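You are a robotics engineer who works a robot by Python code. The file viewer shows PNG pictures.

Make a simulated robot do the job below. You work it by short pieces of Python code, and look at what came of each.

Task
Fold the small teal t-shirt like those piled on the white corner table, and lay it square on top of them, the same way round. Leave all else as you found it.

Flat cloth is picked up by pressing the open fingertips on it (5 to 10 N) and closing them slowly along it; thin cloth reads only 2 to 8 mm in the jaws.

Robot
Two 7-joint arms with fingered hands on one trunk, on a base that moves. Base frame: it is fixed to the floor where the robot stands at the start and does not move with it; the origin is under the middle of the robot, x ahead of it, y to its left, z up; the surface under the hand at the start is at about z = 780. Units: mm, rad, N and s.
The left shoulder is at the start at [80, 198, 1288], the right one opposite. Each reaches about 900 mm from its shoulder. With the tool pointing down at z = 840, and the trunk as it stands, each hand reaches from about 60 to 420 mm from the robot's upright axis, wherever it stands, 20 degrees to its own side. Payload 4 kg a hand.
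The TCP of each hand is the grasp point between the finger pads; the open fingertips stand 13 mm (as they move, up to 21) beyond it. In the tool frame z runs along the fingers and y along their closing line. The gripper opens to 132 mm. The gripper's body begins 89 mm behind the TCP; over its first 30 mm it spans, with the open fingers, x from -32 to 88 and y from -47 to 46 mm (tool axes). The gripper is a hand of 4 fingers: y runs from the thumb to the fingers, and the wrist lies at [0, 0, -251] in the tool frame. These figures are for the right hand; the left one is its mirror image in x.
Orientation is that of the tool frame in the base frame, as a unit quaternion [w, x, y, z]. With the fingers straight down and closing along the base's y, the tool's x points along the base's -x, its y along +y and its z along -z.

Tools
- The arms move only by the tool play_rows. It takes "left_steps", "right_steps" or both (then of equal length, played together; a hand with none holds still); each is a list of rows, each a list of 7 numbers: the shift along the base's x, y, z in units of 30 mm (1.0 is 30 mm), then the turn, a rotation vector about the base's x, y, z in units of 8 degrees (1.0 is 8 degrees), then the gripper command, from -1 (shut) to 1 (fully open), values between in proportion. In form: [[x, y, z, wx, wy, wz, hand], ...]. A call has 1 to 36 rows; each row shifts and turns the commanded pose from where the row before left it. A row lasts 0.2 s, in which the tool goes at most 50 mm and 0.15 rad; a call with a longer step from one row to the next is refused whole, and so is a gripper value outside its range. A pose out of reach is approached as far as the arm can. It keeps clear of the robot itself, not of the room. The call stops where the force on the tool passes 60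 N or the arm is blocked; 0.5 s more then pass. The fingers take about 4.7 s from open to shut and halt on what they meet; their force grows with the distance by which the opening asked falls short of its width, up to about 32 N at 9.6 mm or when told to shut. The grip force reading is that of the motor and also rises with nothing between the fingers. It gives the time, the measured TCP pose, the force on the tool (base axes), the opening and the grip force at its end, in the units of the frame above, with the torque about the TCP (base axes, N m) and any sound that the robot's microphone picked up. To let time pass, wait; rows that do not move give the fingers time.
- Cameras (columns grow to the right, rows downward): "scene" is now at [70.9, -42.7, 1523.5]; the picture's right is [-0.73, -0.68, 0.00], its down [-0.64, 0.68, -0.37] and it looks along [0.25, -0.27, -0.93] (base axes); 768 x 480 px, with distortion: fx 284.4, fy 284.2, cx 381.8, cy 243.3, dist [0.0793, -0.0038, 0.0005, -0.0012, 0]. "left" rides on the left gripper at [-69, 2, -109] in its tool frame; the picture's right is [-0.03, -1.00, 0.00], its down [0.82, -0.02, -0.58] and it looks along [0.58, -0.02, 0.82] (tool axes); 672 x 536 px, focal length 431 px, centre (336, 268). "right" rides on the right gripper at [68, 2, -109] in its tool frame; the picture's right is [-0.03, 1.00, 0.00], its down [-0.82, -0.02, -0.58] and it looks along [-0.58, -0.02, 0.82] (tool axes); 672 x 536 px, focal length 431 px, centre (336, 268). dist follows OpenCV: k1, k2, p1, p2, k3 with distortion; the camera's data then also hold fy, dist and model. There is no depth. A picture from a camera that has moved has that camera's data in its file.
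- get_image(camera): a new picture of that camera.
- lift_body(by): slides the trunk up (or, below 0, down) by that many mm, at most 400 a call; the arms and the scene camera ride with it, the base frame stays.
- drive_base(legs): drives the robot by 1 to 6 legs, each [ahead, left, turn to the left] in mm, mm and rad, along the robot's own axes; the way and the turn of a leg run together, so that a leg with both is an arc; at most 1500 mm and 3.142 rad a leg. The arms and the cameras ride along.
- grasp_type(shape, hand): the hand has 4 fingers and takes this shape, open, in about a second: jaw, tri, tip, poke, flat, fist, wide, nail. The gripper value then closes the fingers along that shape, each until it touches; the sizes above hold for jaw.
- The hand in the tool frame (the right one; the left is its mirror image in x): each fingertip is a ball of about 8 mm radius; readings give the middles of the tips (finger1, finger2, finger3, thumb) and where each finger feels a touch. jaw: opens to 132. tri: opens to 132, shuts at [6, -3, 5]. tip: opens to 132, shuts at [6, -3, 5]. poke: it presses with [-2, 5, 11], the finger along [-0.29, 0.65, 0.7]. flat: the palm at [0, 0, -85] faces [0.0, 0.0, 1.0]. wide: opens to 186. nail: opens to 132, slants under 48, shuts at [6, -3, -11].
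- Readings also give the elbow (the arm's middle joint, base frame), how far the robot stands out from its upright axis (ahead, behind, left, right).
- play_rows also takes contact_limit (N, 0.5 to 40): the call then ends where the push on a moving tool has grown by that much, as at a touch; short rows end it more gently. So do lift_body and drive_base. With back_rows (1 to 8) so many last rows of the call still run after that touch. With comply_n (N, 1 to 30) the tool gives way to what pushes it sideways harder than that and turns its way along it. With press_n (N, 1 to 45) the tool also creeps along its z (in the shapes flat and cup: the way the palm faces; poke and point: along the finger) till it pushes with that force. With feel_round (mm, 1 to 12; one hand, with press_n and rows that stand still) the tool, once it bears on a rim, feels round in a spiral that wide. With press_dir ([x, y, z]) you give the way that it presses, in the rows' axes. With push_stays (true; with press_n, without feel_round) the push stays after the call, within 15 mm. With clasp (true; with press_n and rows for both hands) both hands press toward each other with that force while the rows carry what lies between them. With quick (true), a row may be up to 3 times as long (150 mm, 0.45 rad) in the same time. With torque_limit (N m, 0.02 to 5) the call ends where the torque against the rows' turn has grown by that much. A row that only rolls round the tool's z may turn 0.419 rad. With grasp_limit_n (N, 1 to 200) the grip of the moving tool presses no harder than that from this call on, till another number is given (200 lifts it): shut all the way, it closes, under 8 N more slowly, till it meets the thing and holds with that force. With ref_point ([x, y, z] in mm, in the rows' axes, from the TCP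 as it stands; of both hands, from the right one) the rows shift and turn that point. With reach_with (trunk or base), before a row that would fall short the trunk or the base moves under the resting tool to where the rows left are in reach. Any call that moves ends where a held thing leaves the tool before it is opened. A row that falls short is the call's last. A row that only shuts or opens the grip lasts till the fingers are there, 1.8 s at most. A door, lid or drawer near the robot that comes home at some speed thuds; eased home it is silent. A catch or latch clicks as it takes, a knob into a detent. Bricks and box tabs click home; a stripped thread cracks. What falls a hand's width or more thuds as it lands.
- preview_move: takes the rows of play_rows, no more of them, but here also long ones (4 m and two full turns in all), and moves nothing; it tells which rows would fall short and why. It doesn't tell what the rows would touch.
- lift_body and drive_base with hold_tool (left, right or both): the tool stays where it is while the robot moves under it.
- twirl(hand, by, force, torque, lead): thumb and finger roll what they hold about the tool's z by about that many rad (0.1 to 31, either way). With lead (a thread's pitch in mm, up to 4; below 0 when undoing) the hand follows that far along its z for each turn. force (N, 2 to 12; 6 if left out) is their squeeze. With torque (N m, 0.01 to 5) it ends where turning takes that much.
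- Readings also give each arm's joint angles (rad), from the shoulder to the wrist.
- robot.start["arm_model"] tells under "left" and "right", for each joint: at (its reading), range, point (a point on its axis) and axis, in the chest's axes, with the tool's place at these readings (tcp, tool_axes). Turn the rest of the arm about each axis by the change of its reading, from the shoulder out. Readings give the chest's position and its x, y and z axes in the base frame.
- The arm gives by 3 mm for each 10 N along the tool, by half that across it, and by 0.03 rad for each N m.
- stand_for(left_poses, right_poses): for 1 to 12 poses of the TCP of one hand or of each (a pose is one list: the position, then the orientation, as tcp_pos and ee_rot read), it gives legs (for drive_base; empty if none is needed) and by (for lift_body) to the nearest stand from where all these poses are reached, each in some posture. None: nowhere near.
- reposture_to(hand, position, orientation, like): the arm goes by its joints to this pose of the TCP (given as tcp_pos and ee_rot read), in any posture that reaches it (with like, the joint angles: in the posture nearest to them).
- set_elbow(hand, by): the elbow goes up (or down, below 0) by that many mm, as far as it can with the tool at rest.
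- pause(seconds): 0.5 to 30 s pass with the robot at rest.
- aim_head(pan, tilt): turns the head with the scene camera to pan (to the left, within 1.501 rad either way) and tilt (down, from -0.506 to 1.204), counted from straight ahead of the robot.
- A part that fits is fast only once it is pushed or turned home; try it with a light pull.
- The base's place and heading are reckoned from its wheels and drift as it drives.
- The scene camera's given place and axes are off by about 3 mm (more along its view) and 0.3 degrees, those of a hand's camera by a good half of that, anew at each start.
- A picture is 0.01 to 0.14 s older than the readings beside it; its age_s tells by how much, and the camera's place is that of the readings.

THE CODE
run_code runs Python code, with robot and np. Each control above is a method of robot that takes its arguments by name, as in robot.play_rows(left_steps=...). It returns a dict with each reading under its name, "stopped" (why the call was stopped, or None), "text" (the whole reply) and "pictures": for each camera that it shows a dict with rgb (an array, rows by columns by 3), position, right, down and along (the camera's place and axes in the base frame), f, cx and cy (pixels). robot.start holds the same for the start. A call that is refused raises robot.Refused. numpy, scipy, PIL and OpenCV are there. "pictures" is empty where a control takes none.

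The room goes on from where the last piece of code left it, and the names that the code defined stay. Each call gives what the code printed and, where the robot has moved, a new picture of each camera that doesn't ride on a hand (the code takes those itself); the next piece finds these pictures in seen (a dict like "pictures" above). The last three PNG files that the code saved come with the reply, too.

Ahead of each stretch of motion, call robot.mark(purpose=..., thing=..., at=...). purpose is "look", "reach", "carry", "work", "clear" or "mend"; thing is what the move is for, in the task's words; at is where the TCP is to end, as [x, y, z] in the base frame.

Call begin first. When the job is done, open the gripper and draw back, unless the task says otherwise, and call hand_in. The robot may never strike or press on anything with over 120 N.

Request:
begin()

```text
The code runs in /workdir/runs/start0.
clock: 0.0
left_tcp_pos: [452.9, -76.5, 878.9]
left_ee_rot: [0.0, 0.0, 1.0, 0.001]
left_force: [0.0, 0.0, 0.0]
left_wrist_torque: [0.0, 0.0, 0.0]
left_opening: 131.9
left_gripper_force: 0.1
left_shape: jaw
left_fingertips: [[-19.0, 73.3, 5.6], [18.8, 73.9, 5.4], [18.8, -74.6, 4.7], [-17.8, -74.1, 5.3]]
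left_joint angles: [-0.634, -0.016, 1.058, 0.857, 2.203, 2.44, -1.874]
left_elbow: [209.0, 102.0, 1067.0]
right_tcp_pos: [351.5, -362.9, 878.7]
right_ee_rot: [0.0, 0.0, 1.0, 0.001]
right_force: [0.0, 0.0, 0.0]
right_wrist_torque: [0.0, 0.0, 0.0]
right_opening: 131.9
right_gripper_force: 0.1
right_shape: jaw
right_fingertips: [[17.5, 73.8, 5.5], [-18.6, 74.4, 5.2], [-17.7, -74.2, 5.4], [18.5, -73.4, 4.9]]
right_joint angles: [0.548, -0.719, 1.37, 1.306, 2.117, 2.553, -0.002]
right_elbow: [97.0, -208.0, 1050.0]
trunk travel left (down, up): [-698.0, 142.0]
robot x, y, heading: [-0.4, -1.8, -0.002]
stands out: [550.0, 280.0, 290.0, 450.0]
chest position: [2.0, -1.3, 1288.1]
chest axes: [[1.0, 0.0, -0.0015], [0.0, 1.0, 0.001], [0.0015, -0.001, 1.0]]
head pan, tilt: [-0.819, 1.194]
at 0 s; pictures: scene
```

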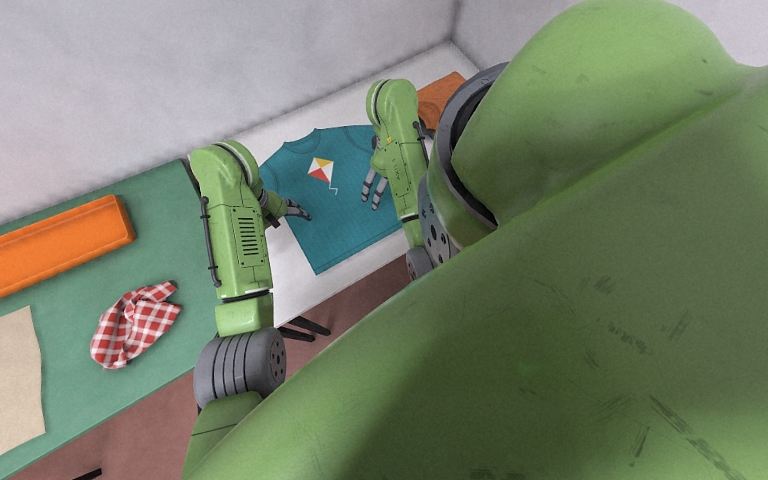

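```python
from PIL import Image
import cv2, json
print(robot.start.keys())
def save(p,name,scale=1):
    im=Image.fromarray(p['rgb'])
    if scale!=1: im=im.resize((int(im.width*scale),int(im.height*scale)),Image.LANCZOS)
    im.save(name)
def cam(c):
    r=robot.get_image(camera=c)
    return r['pictures'][c]
S0=cam('scene'); L0=cam('left'); R0=cam('right')
for p in (S0,L0,R0): print({k:v for k,v in p.items() if k!='rgb'})
save(S0,'s0.png',2); save(L0,'l0.png',1.5); save(R0,'r0.png',1.5)
print(robot.start['arm_model'])
```

```text
dict_keys(['stopped', 'text', 'clock', 'left_tcp_pos', 'left_ee_rot', 'left_force', 'left_wrist_torque', 'left_opening', 'left_gripper_force', 'left_shape', 'left_fingertips', 'left_joint angles', 'left_elbow', 'right_tcp_pos', 'right_ee_rot', 'right_force', 'right_wrist_torque', 'right_opening', 'right_gripper_force', 'right_shape', 'right_fingertips', 'right_joint angles', 'right_elbow', 'trunk travel left (down, up)', 'robot x, y, heading', 'stands out', 'chest position', 'chest axes', 'head pan, tilt', 'pictures', 'arm_model'])
{'position': array([  70.9,  -42.7, 1523.5]), 'right': array([-7.296e-01, -6.839e-01,  4.000e-04]), 'down': array([-0.6364,  0.6787, -0.3665]), 'along': array([ 0.2504, -0.2677, -0.9304]), 'f': 284.4, 'cx': 381.8, 'cy': 243.3, 'fy': 284.2, 'dist': array([ 0.0793, -0.0038,  0.0005, -0.0012,  0.    ]), 'model': 'radial', 'age_s': 0.032}
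{'position': array([522.2, -74.8, 988.1]), 'right': array([ 0.0251, -0.9997, -0.0017]), 'down': array([-0.8155, -0.0214,  0.5785]), 'along': array([-0.5783, -0.0131, -0.8157]), 'f': 431.4, 'cx': 336.0, 'cy': 268.0, 'age_s': 0.031}
{'position': array([ 284.1, -361.6,  988.8]), 'right': array([0.0268, 0.9997, 0.0022]), 'down': array([ 0.8161, -0.0231,  0.5774]), 'along': array([ 0.5772, -0.0137, -0.8165]), 'f': 431.4, 'cx': 336.0, 'cy': 268.0, 'age_s': 0.021}
{'left': {'at': [-0.63408, -0.01518, 1.05697, 0.85783, 2.20226, 2.43962, -1.87536], 'range': [[-1.8675, 1.8675], [-1.15192, 2.16421], [-0.45379, 1.65806], [0.03491, 2.56563], [-2.86234, 2.86234], [-2.86234, 2.86234], [-3.00197, 3.00197]], 'point': [[77.9, 198.9, 100.1], [78.0, 198.8, 0.1], [76.3, 200.2, -167.9], [207.8, 103.4, -221.2], [291.6, 41.8, -223.6], [449.7, -74.5, -156.2], [449.9, -74.6, -226.2]], 'axis': [[-0.0015, 0.001, 1.0], [-0.5925, -0.8056, -0.0001], [-0.5925, -0.8056, -0.0001], [-0.5925, -0.8056, -0.0001], [-0.7619, 0.5604, -0.3248], [-0.2611, 0.8266, 0.4986], [-0.0023, 0.0011, 1.0]], 'slides': [False, False, False, False, False, False, False], 'tcp': [450.3, -74.8, -407.5], 'tool_axes': [[-1.0, -0.0004, -0.0023], [-0.0004, 1.0, -0.0011], [0.0023, -0.0011, -1.0]]}, 'right': {'at': [0.54786, -0.7196, 1.36973, 1.30516, 2.11639, 2.55359, -0.00227], 'range': [[-1.8675, 1.8675], [-1.15192, 2.16421], [-0.45379, 1.65806], [0.03491, 2.56563], [-2.86234, 2.86234], [-2.86234, 2.86234], [-3.00197, 3.00197]], 'point': [[77.9, -196.1, 100.5], [78.0, -196.2, 0.5], [-16.3, -138.7, -126.0], [95.2, -206.7, -237.7], [184.0, -260.9, -234.3], [348.0, -361.0, -156.1], [348.3, -361.0, -226.1]], 'axis': [[0.0015, -0.001, -1.0], [-0.5208, -0.8537, 0.0001], [-0.5208, -0.8537, 0.0001], [-0.5208, -0.8537, 0.0001], [0.7908, -0.4824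, 0.3767], [0.8676, -0.003, -0.4973], [0.0033, -0.0007, -1.0]], 'slides': [False, False, False, False, False, False, False], 'tcp': [348.9, -361.2, -407.5], 'tool_axes': [[-1.0, 0.0008, -0.0033], [0.0008, 1.0, -0.0007], [0.0033, -0.0007, -1.0]]}}
at 0 s; pictures: s0.png, l0.png, r0.png
```

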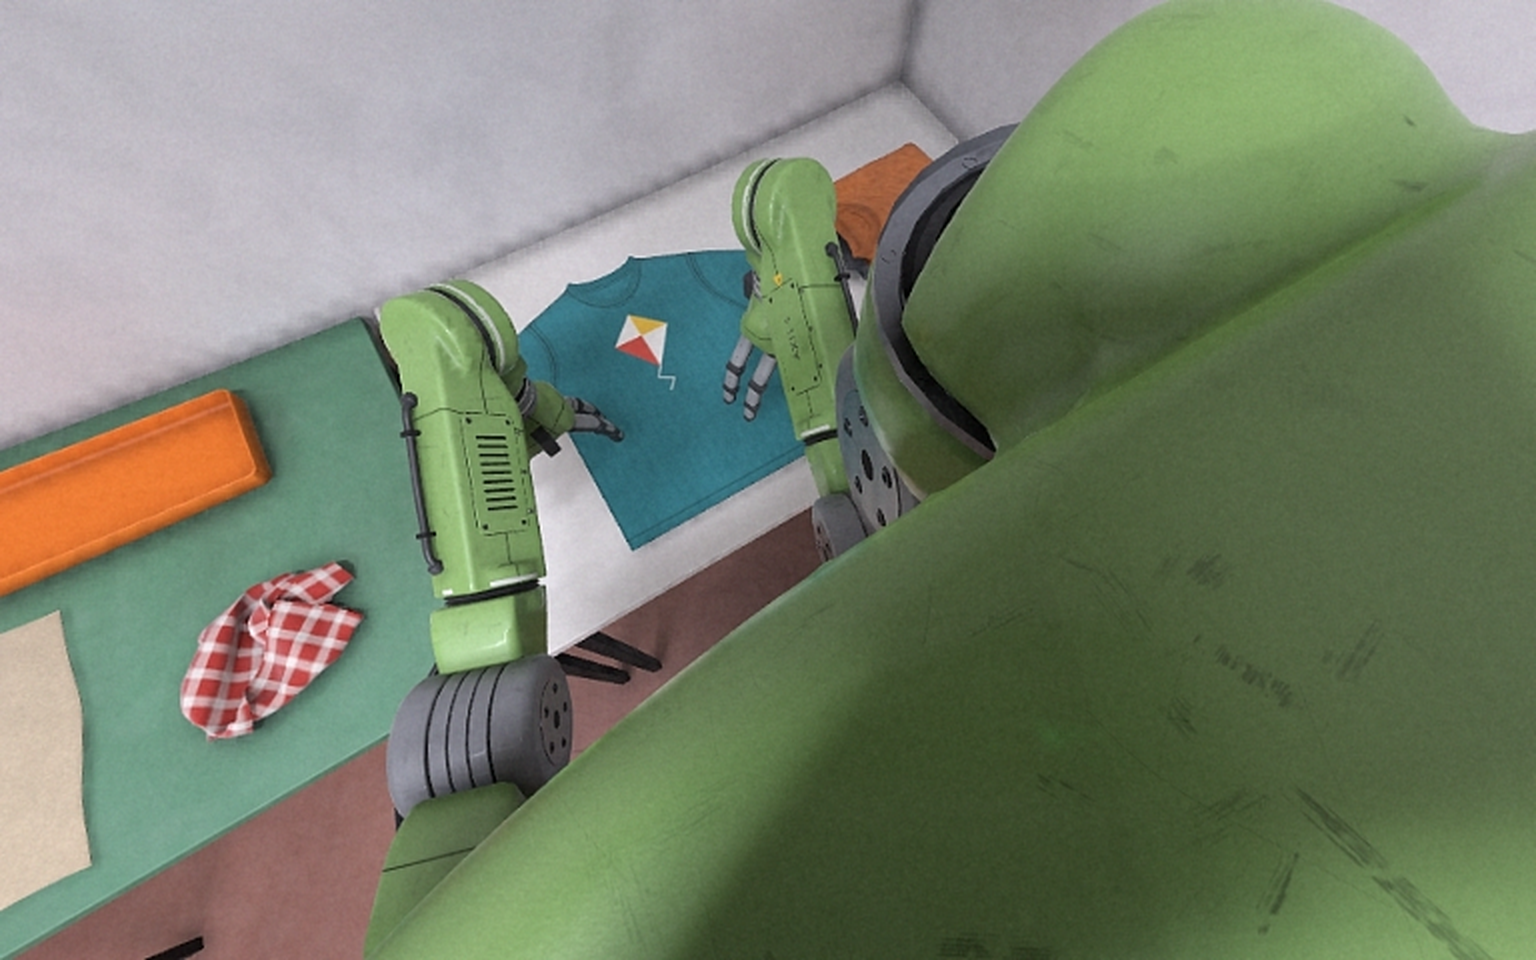

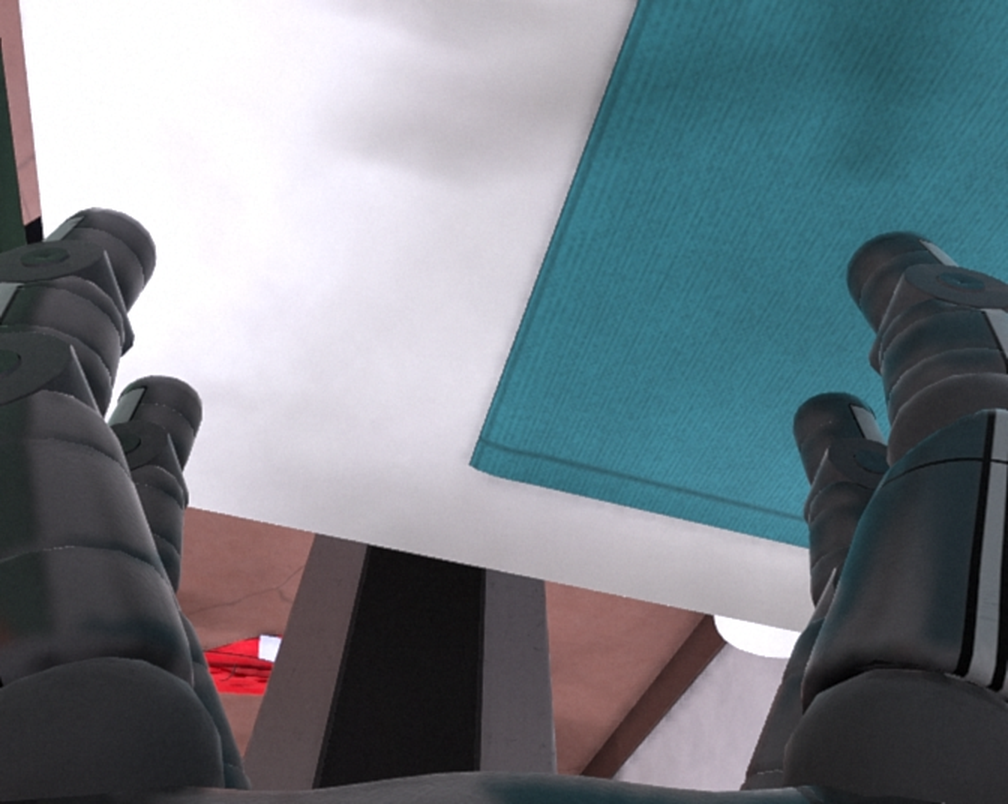

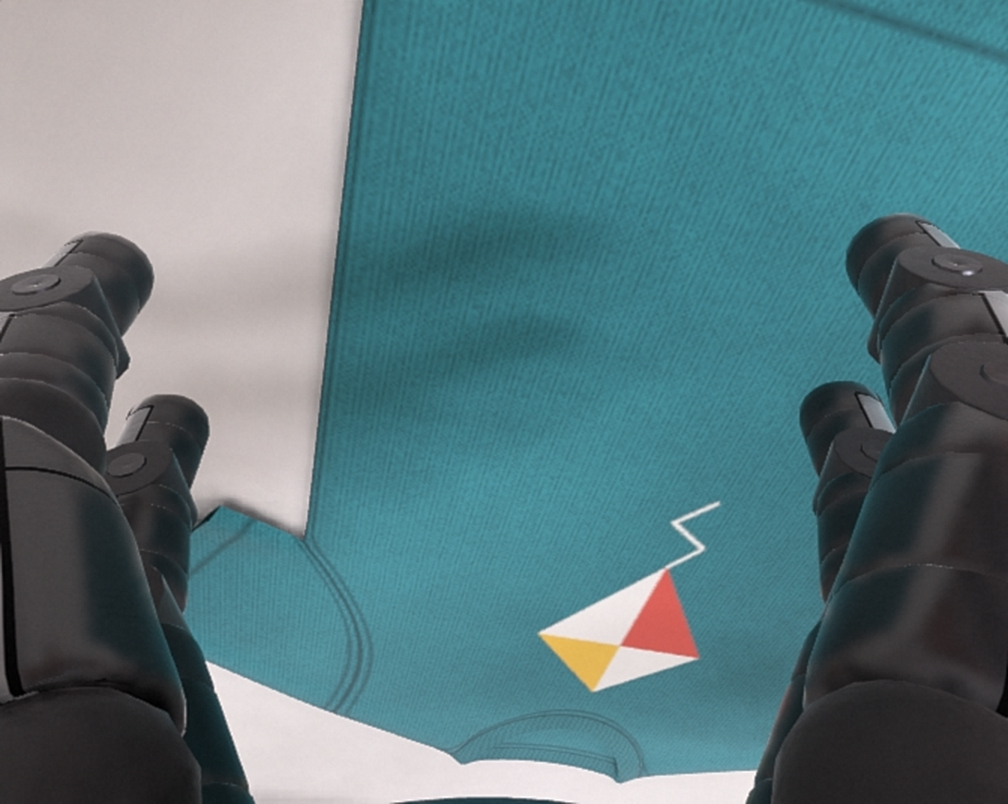

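```python
def proj(p,P):
    P=np.asarray(P,float); d=P-p['position']
    x=d@p['right']; y=d@p['down']; z=d@p['along']
    z=np.where(z<1e-3,np.nan,z)
    x=x/z; y=y/z
    if 'dist' in p:
        k1,k2,p1,p2,k3=p['dist']; r2=x*x+y*y
        c=1+k1*r2+k2*r2**2+k3*r2**3
        x,y=x*c+2*p1*x*y+p2*(r2+2*x*x), y*c+p1*(r2+2*y*y)+2*p2*x*y
        x=np.where(r2>6,np.nan,x)
    return np.stack([p['f']*x+p['cx'],p.get('fy',p['f'])*y+p['cy']],-1)
def ray(p,u,v):
    if 'dist' in p:
        K=np.array([[p['f'],0,p['cx']],[0,p['fy'],p['cy']],[0,0,1]])
        x,y=cv2.undistortPointsIter(np.array([[[u,v]]],float),K,np.array(p['dist'],float),None,None,(3,50,1e-9))[0,0]
    else: x,y=(u-p['cx'])/p['f'],(v-p['cy'])/p['f']
    d=x*p['right']+y*p['down']+p['along']; return d/np.linalg.norm(d)
def back(p,u,v,z=780):
    d=ray(p,u,v); t=(z-p['position'][2])/d[2]; return p['position']+t*d
def ortho(p,name=None,z=780,xr=(100,800),yr=(-950,150),s=1.3,grid=50,pts=None):
    # image up = +x, image left = +y
    xs=np.arange(xr[1],xr[0],-1/s); ys=np.arange(yr[1],yr[0],-1/s)
    X,Y=np.meshgrid(xs,ys,indexing='ij')
    uv=proj(p,np.stack([X,Y,np.full_like(X,z)],-1))
    uv=np.nan_to_num(uv,nan=-10).astype(np.float32)
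    im=cv2.remap(p['rgb'],uv[...,0],uv[...,1],cv2.INTER_CUBIC)
    raw=im.copy()
    if grid:
        ov=im.copy()
        for x in range(int(np.ceil(xr[0]/grid)*grid),int(xr[1]),grid):
            r=int(round((xr[1]-x)*s)); cv2.line(ov,(0,r),(im.shape[1],r),(255,255,0),1)
        for y in range(int(np.ceil(yr[0]/grid)*grid),int(yr[1]),grid):
            c=int(round((yr[1]-y)*s)); cv2.line(ov,(c,0),(c,im.shape[0]),(255,255,0),1)
        im=cv2.addWeighted(ov,0.3,im,0.7,0)
        for x in range(int(np.ceil(xr[0]/grid)*grid),int(xr[1]),grid):
            r=int(round((xr[1]-x)*s)); cv2.putText(im,str(x),(2,r-2),0,0.4,(255,0,0),1)
        for y in range(int(np.ceil(yr[0]/grid)*grid),int(yr[1]),grid):
            c=int(round((yr[1]-y)*s)); cv2.putText(im,str(y),(c+2,12),0,0.4,(255,0,0),1)
    if pts is not None:
        for q in pts: cv2.circle(im,(int(round((yr[1]-q[1])*s)),int(round((xr[1]-q[0])*s))),3,(255,0,255),-1)
    if name: Image.fromarray(im).save(name)
    return raw
ortho(S0,'o0.png',xr=(0,850),yr=(-1050,200),s=1.2);
ortho(L0,'o1.png',xr=(150,750),yr=(-600,150),s=1.4);
ortho(R0,'o2.png',xr=(150,750),yr=(-600,150),s=1.4);
```

```text
at 0 s; pictures: o0.png, o1.png, o2.png
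```

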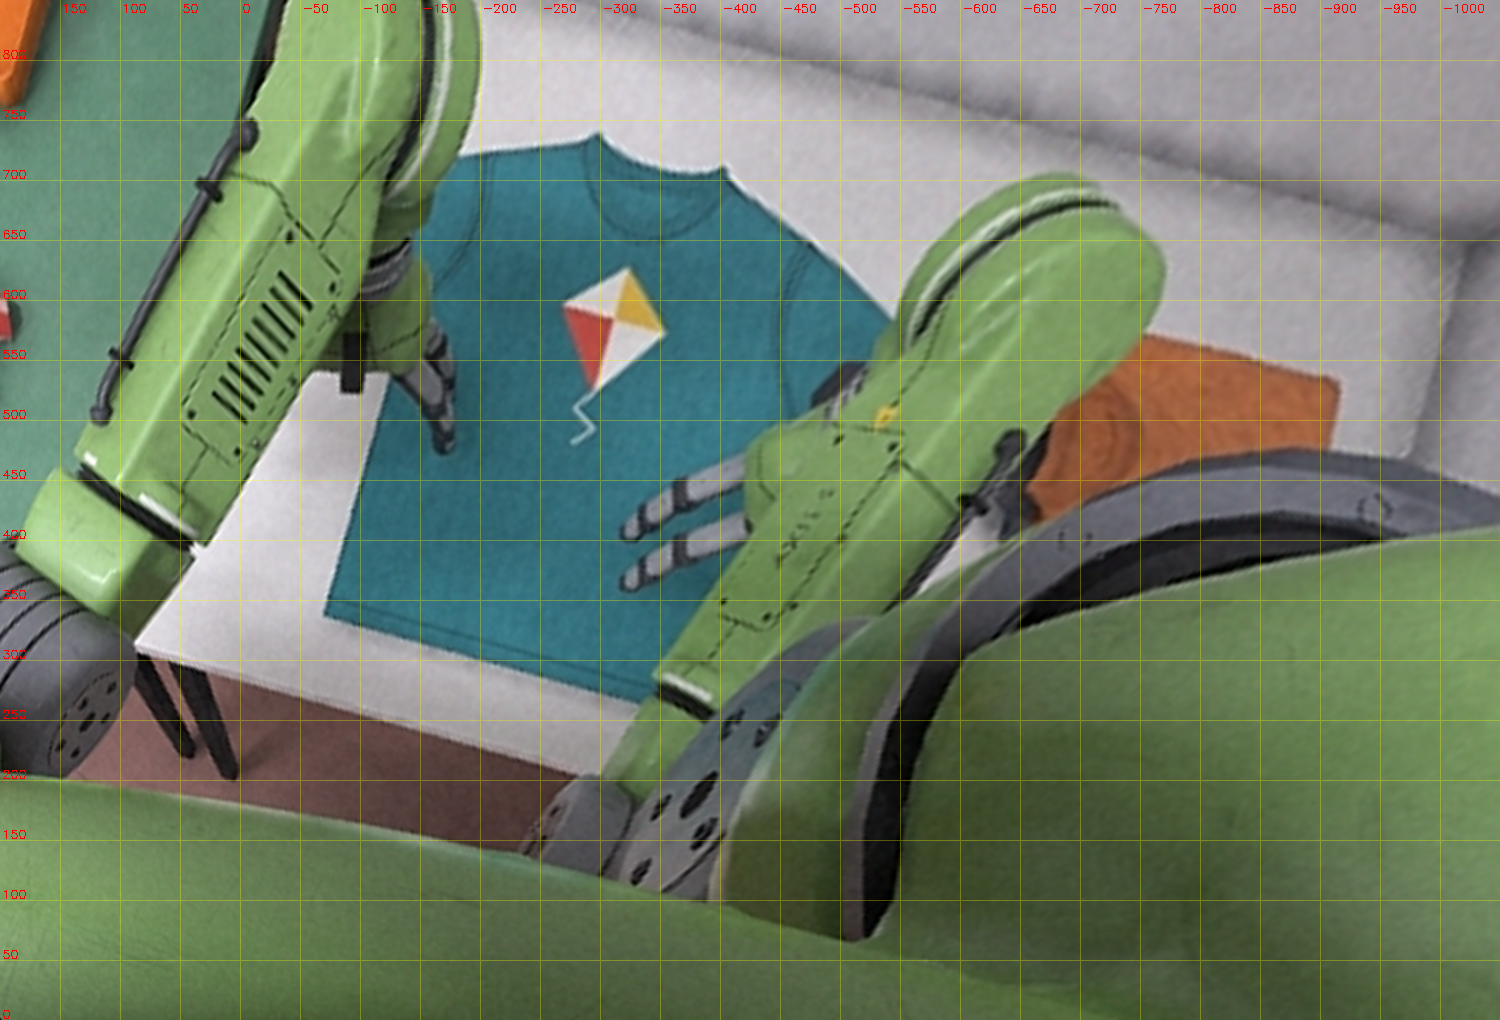

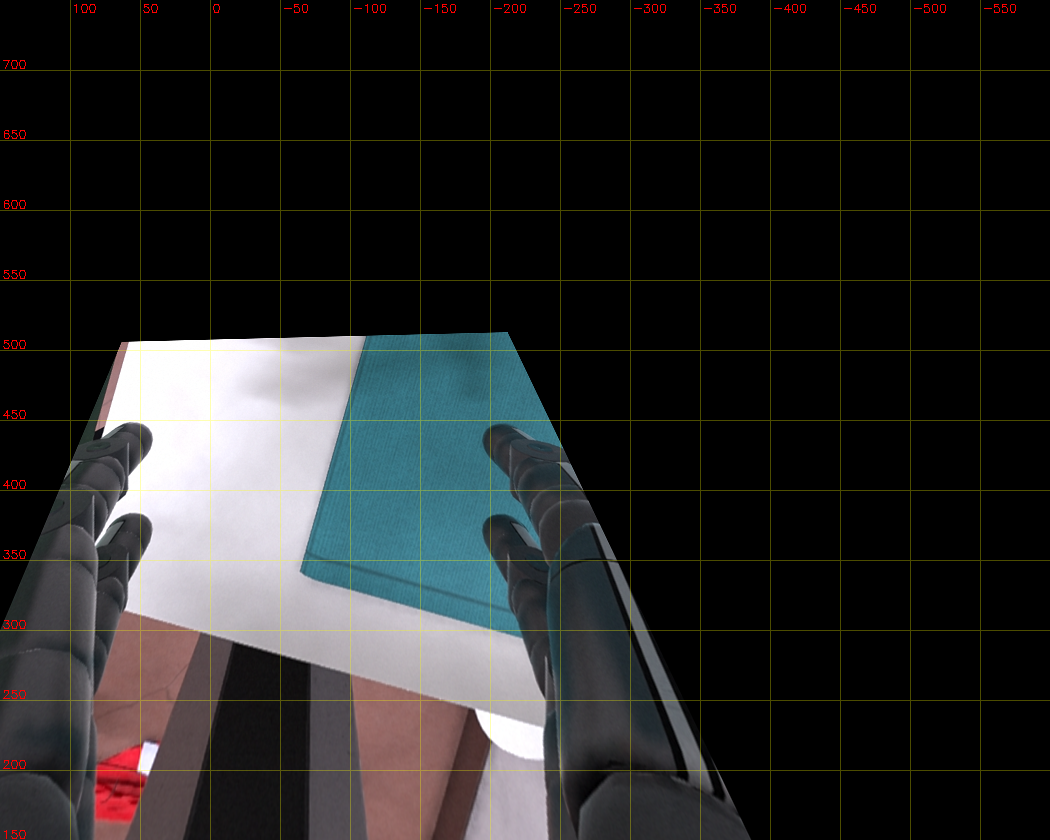

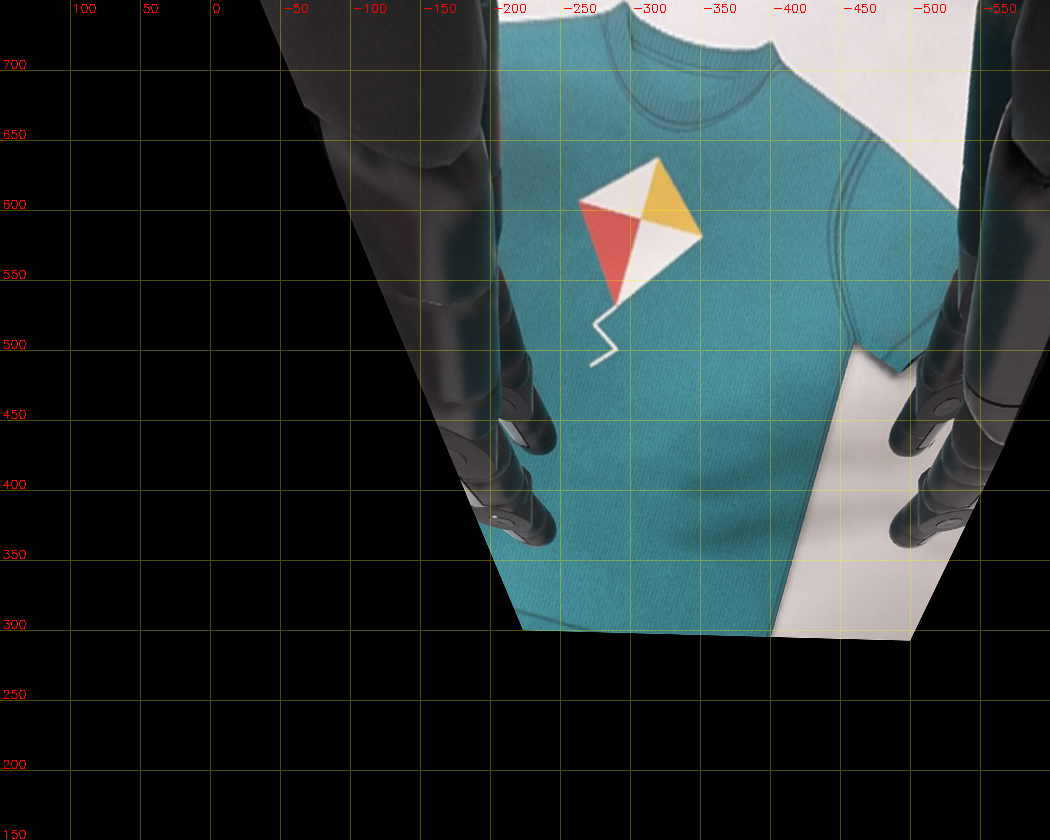

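```python
def crop(p,u0,v0,u1,v1,name,scale=8):
    im=Image.fromarray(p['rgb'][v0:v1,u0:u1]); im=im.resize((im.width*scale,im.height*scale),Image.BICUBIC); im.save(name)
acc=np.mean([cam('scene')['rgb'].astype(float) for i in range(8)],0)
S0a=dict(S0); S0a['rgb']=acc.astype(np.uint8)
crop(S0a,390,50,500,160,'c0.png',9)
crop(S0a,250,110,400,290,'c1.png',6)
def tri(obs):
    A=np.zeros((3,3)); b=np.zeros(3)
    for p,u,v in obs:
        d=ray(p,u,v); M=np.eye(3)-np.outer(d,d); A+=M; b+=M@p['position']
    X=np.linalg.solve(A,b); return X,[np.round(proj(p,X)-[u,v],1) for p,u,v in obs]
print(tri([(S0,633/2-.25,550/2-.25),(L0,470/1.5,464/1.5)]))
print(tri([(S0,632/2-.25,315/2-.25),(R0,594/1.5,692/1.5)]))
print(tri([(S0,659/2-.25,366/2-.25),(R0,667/1.5,567/1.5)]))
print(tri([(S0,615/2-.25,347/2-.25),(R0,699/1.5,658/1.5)]))
print(tri([(S0,667/2-.25,322/2-.25),(R0,538/1.5,634/1.5)]))
```

```text
(array([338.62545205, -67.53906643, 776.23470348]), [array([-0.9,  0.8]), array([4.9, 0.4])])
(array([ 610.55973351, -321.51676688,  796.08909296]), [array([ 0. , -0.2]), array([ 0.5, -0.6])])
(array([ 520.87785652, -290.89901546,  786.93911289]), [array([-0.1, -0.6]), array([ 1.3, -2.3])])
(array([ 590.95127869, -266.81919077,  789.45998272]), [array([-0. , -0.3]), array([ 0.6, -1. ])])
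(array([ 565.44228153, -351.42347796,  791.61915228]), [array([ 0. , -0.2]), array([ 0.4, -0.5])])
at 0 s; pictures: c0.png, c1.png
```

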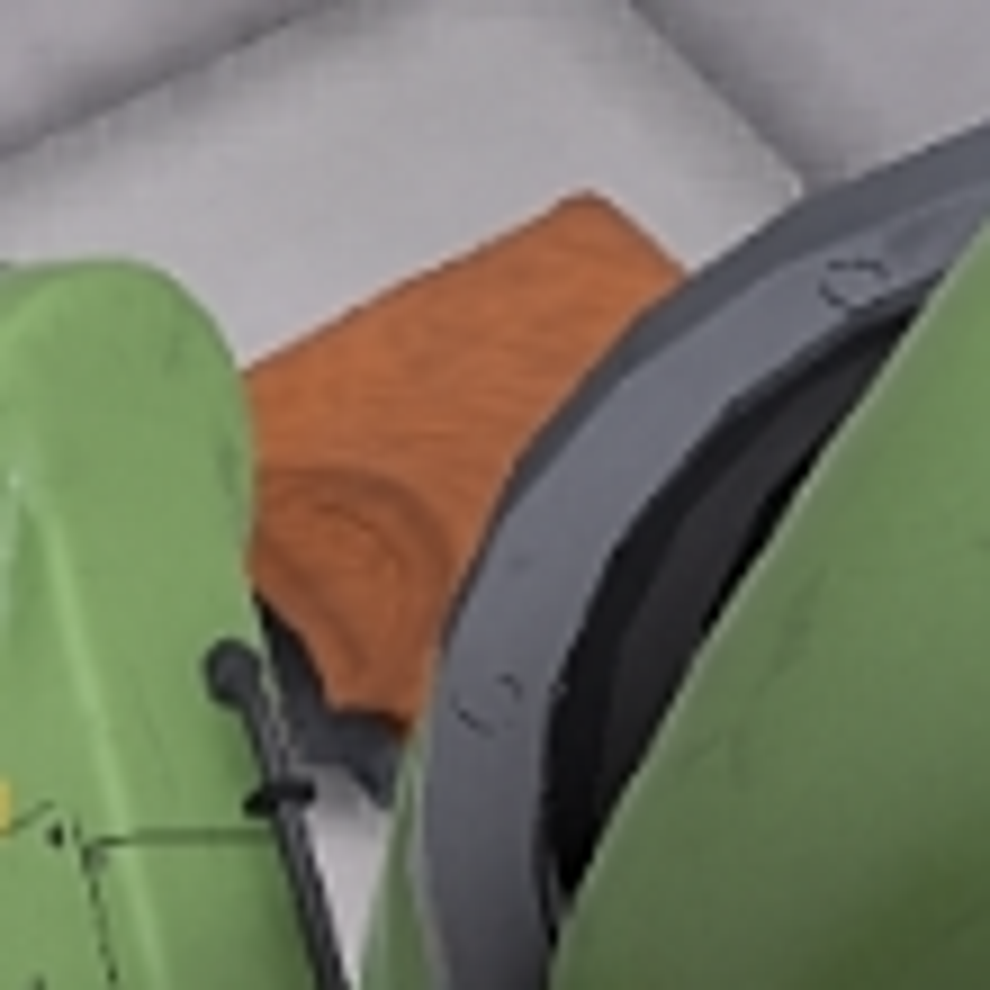

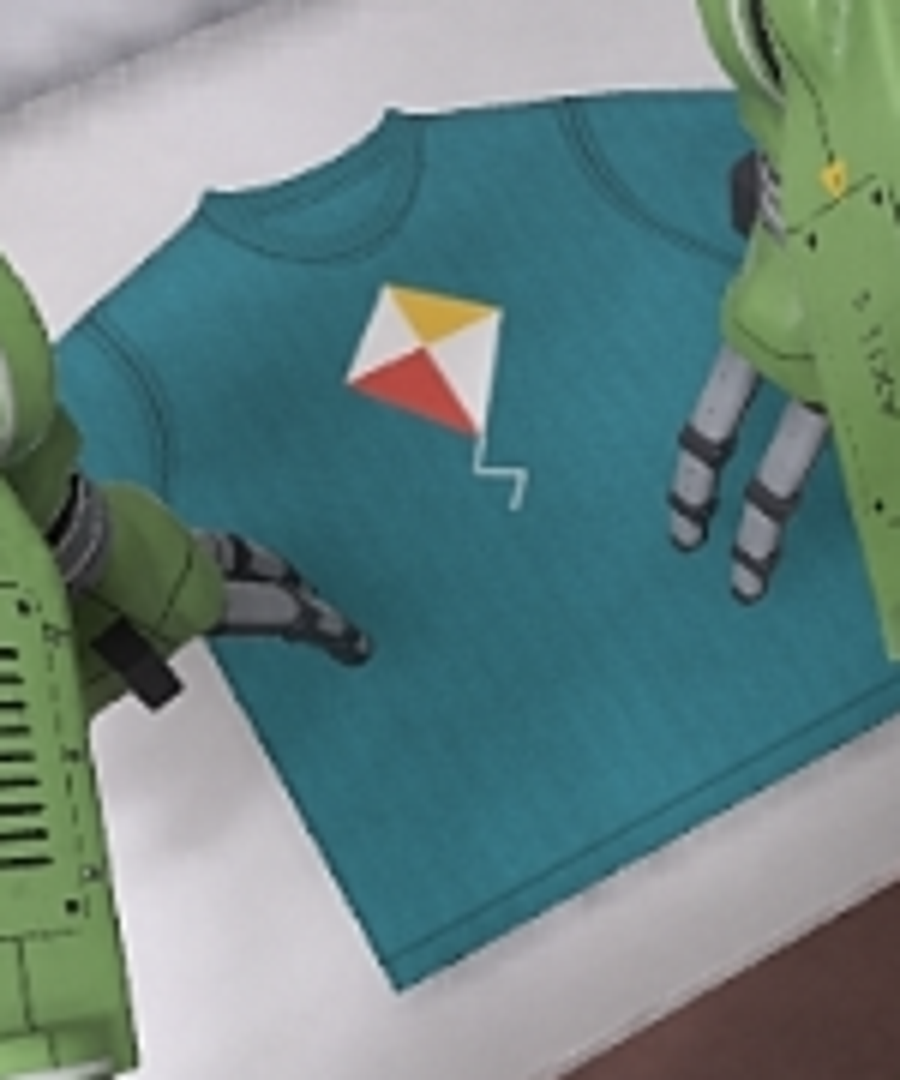

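```python
from scipy.spatial.transform import Rotation as Rot
from scipy.optimize import least_squares
AM=robot.start['arm_model']
def rotm(a,t):
    K=np.array([[0,-a[2],a[1]],[a[2],0,-a[0]],[-a[1],a[0],0]]); return np.eye(3)+np.sin(t)*K+(1-np.cos(t))*K@K
AMn={h:{k:np.array(v,float) for k,v in AM[h].items()} for h in AM}
for h in AMn: AMn[h]['axis']/=np.linalg.norm(AMn[h]['axis'],axis=1)[:,None]
def fk(h,q,allpts=False):
    m=AMn[h]; R=np.eye(3); t=np.zeros(3); pts=[]
    for i in range(7):
        pts.append(R@m['point'][i]+t)
        Ri=rotm(m['axis'][i],q[i]-m['at'][i]); ti=m['point'][i]-Ri@m['point'][i]
        t=R@ti+t; R=R@Ri
    p=R@m['tcp']+t; Rt=R@m['tool_axes'].T
    return (p,Rt,np.array(pts)) if allpts else (p,Rt)
def ik(h,p,R,q0=None,w=0.5):
    m=AMn[h]; lo,hi=m['range'][:,0]+0.03,m['range'][:,1]-0.03
    q0=np.clip(m['at'] if q0 is None else q0,lo+1e-3,hi-1e-3)
    def f(q):
        a,B=fk(h,q); return np.r_[a-p,300*Rot.from_matrix(B@R.T).as_rotvec(),w*(q-q0)]
    s=least_squares(f,q0,bounds=(lo,hi),max_nfev=60)
    return s.x,np.linalg.norm(s.fun[:6])
Rdown=np.diag([-1.,1,-1])
def Rz(d): return Rot.from_euler('z',d,degrees=True).as_matrix()
for h in AMn:
    P=AMn[h]['point']; print(h,np.linalg.norm(np.diff(P,axis=0),axis=1))
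for cz in (1288,1200,1130,1060):
    for tilt in (0,20,35):
        out=[]
        for x in range(200,900,50):
            R=Rot.from_euler('y',-tilt,degrees=True).as_matrix()@Rdown
            q,e=ik('right',np.array([x,-150,790-cz]),R)
            out.append(f"{x}:{e:.0f}")
        print(cz,tilt,' '.join(out))
```

```text
left [100.0001     168.0144339  171.76547965 104.03249492 207.51881842
  70.00035714]
right [100.0001     167.93150389 171.85208756 104.08957681 207.43975029
  70.00064285]
1288 0 200:0 250:0 300:0 350:0 400:0 450:0 500:0 550:0 600:0 650:0 700:19 750:56 800:94 850:132
1288 20 200:0 250:0 300:0 350:0 400:0 450:0 500:0 550:0 600:0 650:0 700:0 750:0 800:37 850:77
1288 35 200:8 250:0 300:0 350:0 400:0 450:0 500:0 550:0 600:0 650:0 700:0 750:0 800:6 850:45
1200 0 200:0 250:0 300:0 350:0 400:0 450:0 500:0 550:0 600:0 650:0 700:0 750:35 800:73 850:112
1200 20 200:12 250:0 300:0 350:0 400:0 450:0 500:0 550:0 600:0 650:0 700:0 750:0 800:12 850:52
1200 35 200:10 250:3 300:0 350:0 400:0 450:0 500:0 550:0 600:0 650:0 700:0 750:0 800:0 850:14
1130 0 200:32 250:30 300:15 350:5 400:3 450:0 500:0 550:0 600:0 650:0 700:0 750:25 800:63 850:102
1130 20 200:27 250:0 300:0 350:0 400:0 450:0 500:0 550:0 600:0 650:0 700:0 750:0 800:0 850:39
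1130 35 200:32 250:27 300:0 350:0 400:0 450:0 500:0 550:0 600:0 650:0 700:0 750:0 800:0 850:0
1060 0 200:83 250:81 300:64 350:53 400:54 450:43 500:17 550:0 600:0 650:0 700:0 750:21 800:59 850:97
1060 20 200:47 250:11 300:1 350:0 400:0 450:0 500:0 550:0 600:0 650:0 700:0 750:0 800:0 850:33
1060 35 200:58 250:32 300:4 350:0 400:0 450:0 500:0 550:0 600:0 650:0 700:0 750:0 800:0 850:0
at 0 s; pictures: none, as the robot has not moved
```

```python
from scipy.spatial.transform import Slerp
from scipy.interpolate import PchipInterpolator
ST=dict(robot.start)
def upd(r):
    global ST
    ST.update({k:v for k,v in r.items() if k!='pictures'}); return r
def q2R(q): return Rot.from_quat([q[1],q[2],q[3],q[0]]).as_matrix()
def R2q(R):
    x=Rot.from_matrix(R).as_quat(); return [x[3],x[0],x[1],x[2]]
def pose(h): return np.array(ST[h+'_tcp_pos'],float),q2R(ST[h+'_ee_rot'])
G={'left':1.0,'right':1.0}
def g_of(op): return float(np.clip(op/66.0-1,-1,1))
def rows_from(h,Ps,Rs,gs,start=None):
    p,R=pose(h) if start is None else start; rows=[]
    for P,Q,g in zip(Ps,Rs,gs):
        rv=Rot.from_matrix(Q@R.T).as_rotvec()
        rows.append([*((np.array(P)-p)/30),*(np.degrees(rv)/8),float(g)]); p=np.array(P,float); R=Q
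    return [[float(x) for x in r] for r in rows]
def ease(n,k=0.7):
    t=np.arange(1,n+1)/n
    return (1-k)*t+k*(0.5-0.5*np.cos(np.pi*t))
def path(h,wps,n,k=0.7,start=None,ts=None):
    # wps: list of (pos,R,grip)
    p,R=pose(h) if start is None else start
    P=np.array([p]+[w[0] for w in wps],float); Rs=[R]+[w[1] for w in wps]; gs=[G[h]]+[w[2] for w in wps]
    if ts is None:
        d=[max(np.linalg.norm(P[i+1]-P[i]),300*Rot.from_matrix(Rs[i+1]@Rs[i].T).magnitude(),1) for i in range(len(wps))]
        ts=np.r_[0,np.cumsum(d)]; ts/=ts[-1]
    t=np.clip(ease(n,k),0,1)
    Pp=PchipInterpolator(ts,P)(t); Rr=Slerp(ts,Rot.from_matrix(np.array(Rs)))(t).as_matrix(); gg=np.interp(t,ts,gs)
    return rows_from(h,Pp,Rr,gg,start)
def show(r):
    print('stopped:',r.get('stopped'),'clock',r.get('clock'))
    for h in ('left','right'):
        if h+'_tcp_pos' in r: print(h,np.round(r[h+'_tcp_pos'],1),np.round(r[h+'_ee_rot'],3),'F',r[h+'_force'],'open',r[h+'_opening'],'gf',r[h+'_gripper_force'],'q',r.get(h+'_joint angles'))
def play(L=None,R=None,quiet=False,**kw):
    a={}
    if L is not None: a['left_steps']=L
    if R is not None: a['right_steps']=R
    r=upd(robot.play_rows(**a,**kw))
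    if L is not None: G['left']=L[-1][6]
    if R is not None: G['right']=R[-1][6]
    if not quiet: show(r)
    return r
def prev(L=None,R=None):
    a={}
    if L is not None: a['left_steps']=L
    if R is not None: a['right_steps']=R
    print(robot.preview_move(**a)['text'])
print(back(S0,330,333,0),back(S0,312,338,0))
Rl=Rz(-58)@Rot.from_euler('y',8,degrees=True).as_matrix()@Rdown
Pl=np.array([385,-655,965.])
rows=path('right',[(Pl,Rl,1)],12)
print(np.abs(np.array(rows)).max(0))
prev(R=rows)
c=Pl+Rl@np.array([68,2,-109]); a=Rl@np.array([-.58,-.02,.82]); print(c,a,c+a*(800-c[2])/a[2])
```

```text
[337.86218767  55.35635393   0.        ] [386.60262264 132.2386378    0.        ]
[0.12907178 1.12542884 0.33250431 0.05699034 0.10637261 0.83647737
 1.        ]
every row is in reach
right fingertips at the last pose, as now bent (base frame): [[437.0, -599.0, 963.0], [456.0, -630.0, 958.0], [331.0, -708.0, 959.0], [312.0, -678.0, 964.0]]
[ 359.05107689 -609.69888253 1082.40299036] [ 0.22692566 -0.40089856 -0.89274021] [ 430.8350994  -736.51623693  800.        ]
at 0 s; pictures: scene
```

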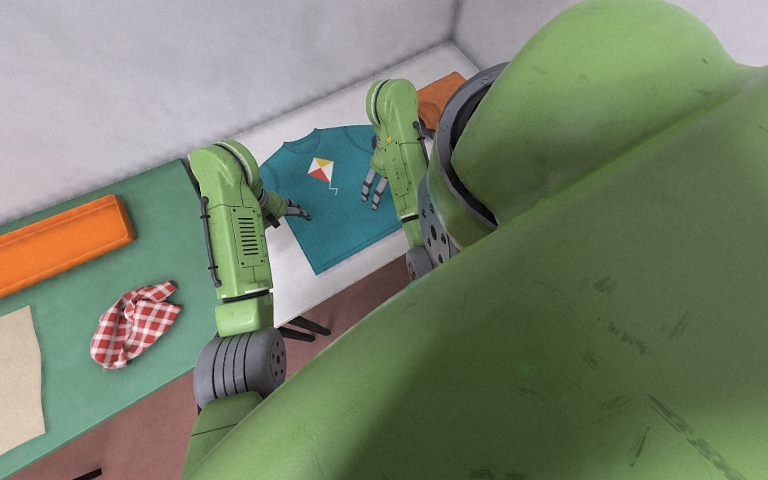

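```python
robot.mark(purpose='look',thing='t-shirts piled on the white corner table',at=Pl.tolist())
r=play(R=rows)
def camavg(c,n=4):
    ps=[cam(c) for i in range(n)]; p=dict(ps[-1]); p['rgb']=np.mean([q['rgb'].astype(float) for q in ps],0).round().astype(np.uint8); return p
R1=camavg('right'); S1=camavg('scene')
save(R1,'r1.png',2)
ortho(R1,'o1.png',z=800,xr=(250,700),yr=(-1000,-500),s=2.2);
ortho(S1,'o0.png',xr=(100,850),yr=(-800,200),s=1.3);
```

```text
stopped: None clock 3.6
left [452.9 -76.4 878.7] [-0.001  0.     1.     0.001] F [0.5, -1.1, 0.9] open 131.9 gf 0.1 q [-0.632, -0.007, 1.016, 0.899, 2.19, 2.456, -1.888]
right [ 384.  -654.   965.7] [-0.062  0.482  0.873  0.033] F [0.6, -1.7, 0.9] open 131.9 gf 0.1 q [0.984, 0.677, 0.707, 0.475, 2.033, 2.655, 0.485]
at 4 s; pictures: scene, r1.png, o1.png, o0.png
```

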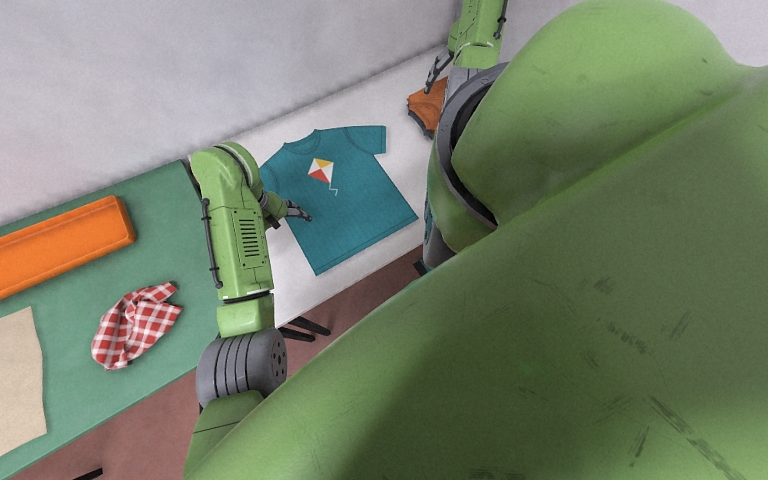

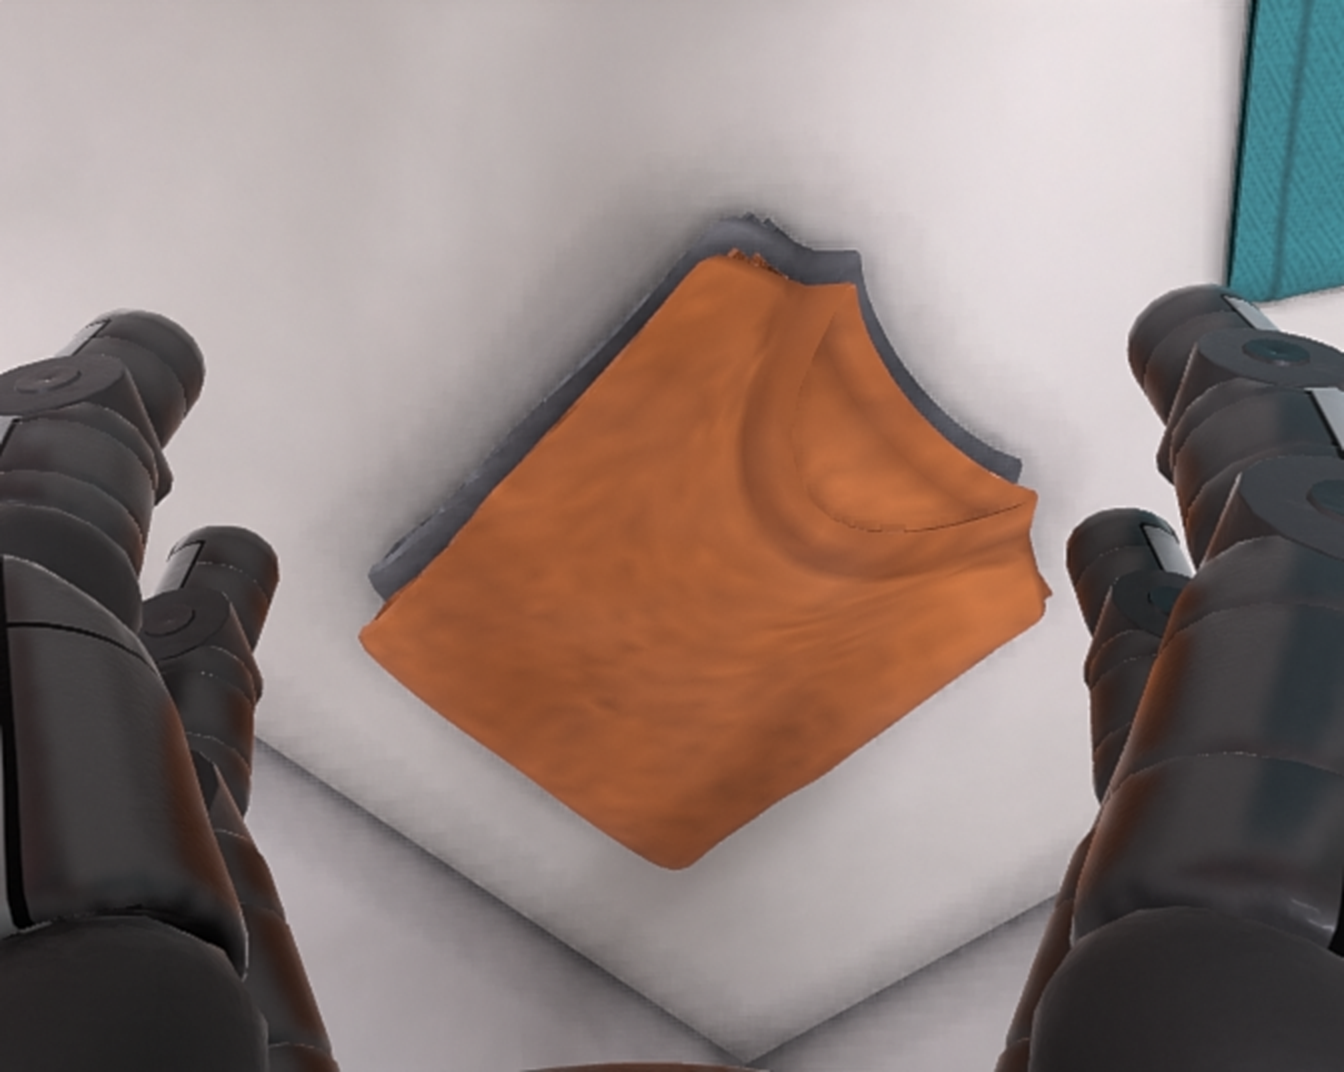

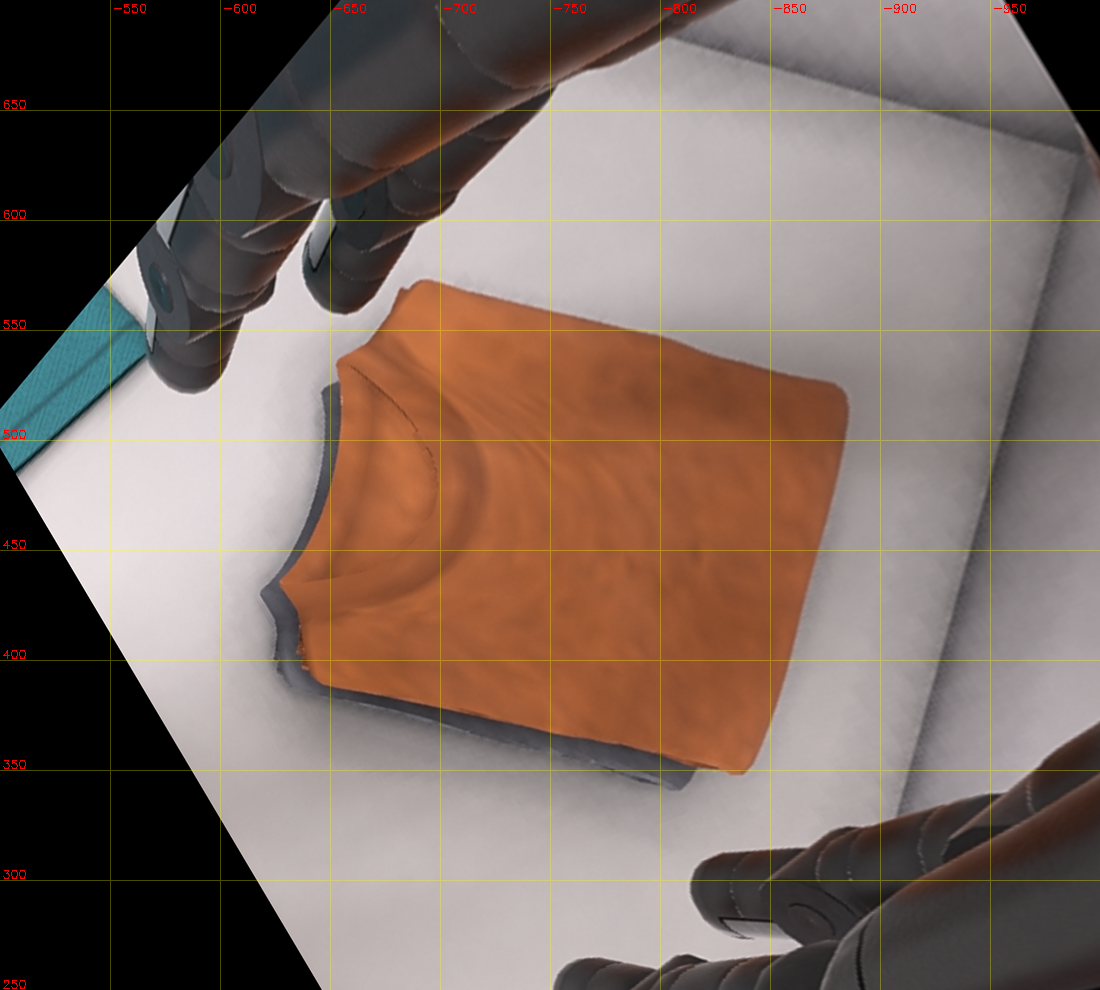

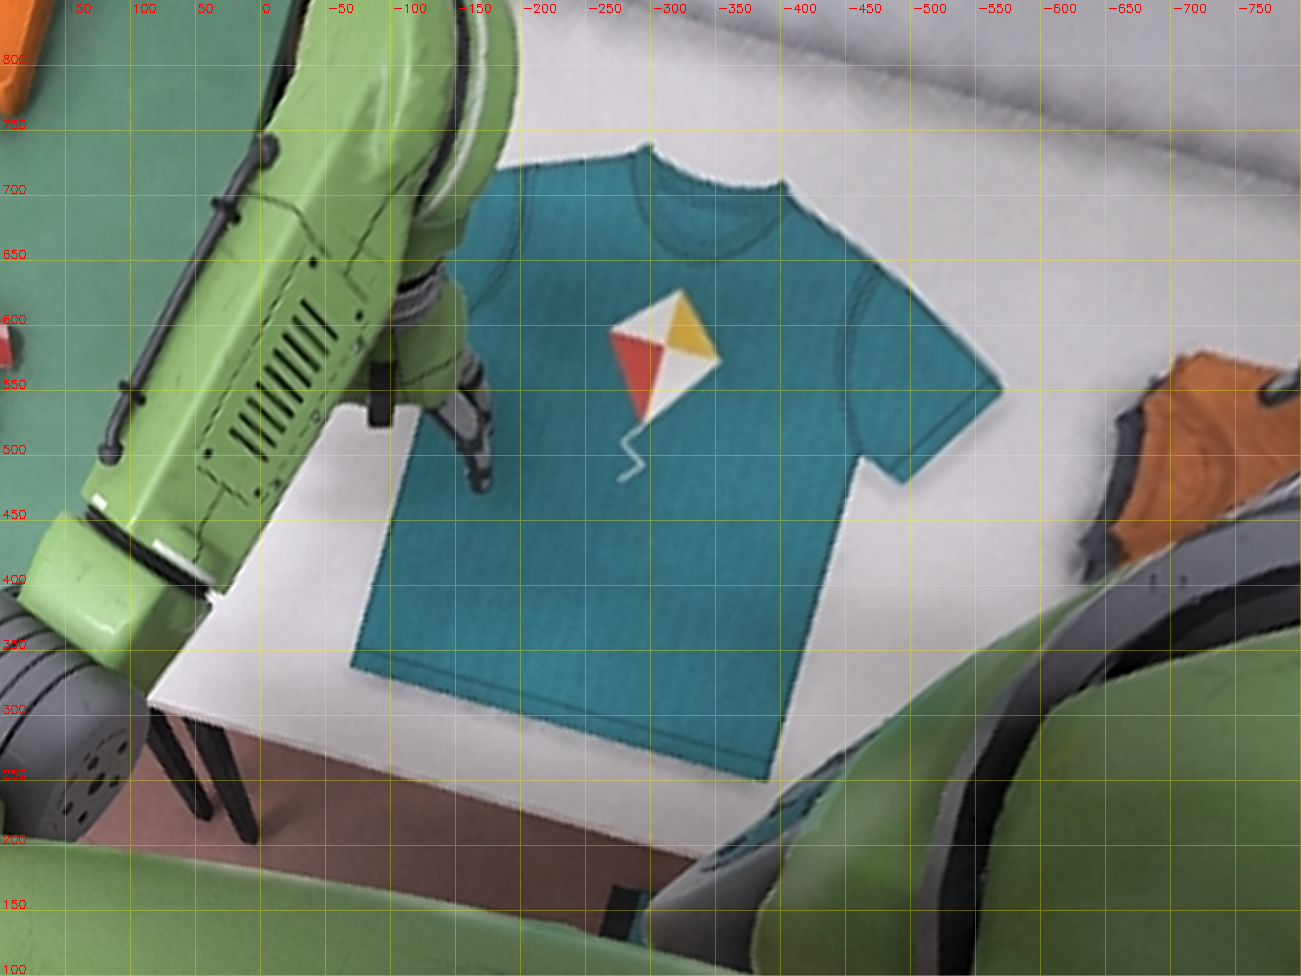

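```python
crop(R0,100,300,330,530,'c0.png',5)
crop(L0,270,230,440,360,'c1.png',7)
crop(R1,560,0,672,170,'c2.png',6)
# pile height from head camera + hand camera
for nm,a,b in [('far collar tip',(0,0),(0,0))]: pass
print(back(R1,1036/2,492/2,800),back(R1,856/2,284/2,800))
```

```text
[ 535.61864692 -652.65602684  800.        ] [ 436.37793772 -626.47203623  800.        ]
at 4 s; pictures: c0.png, c1.png, c2.png
```

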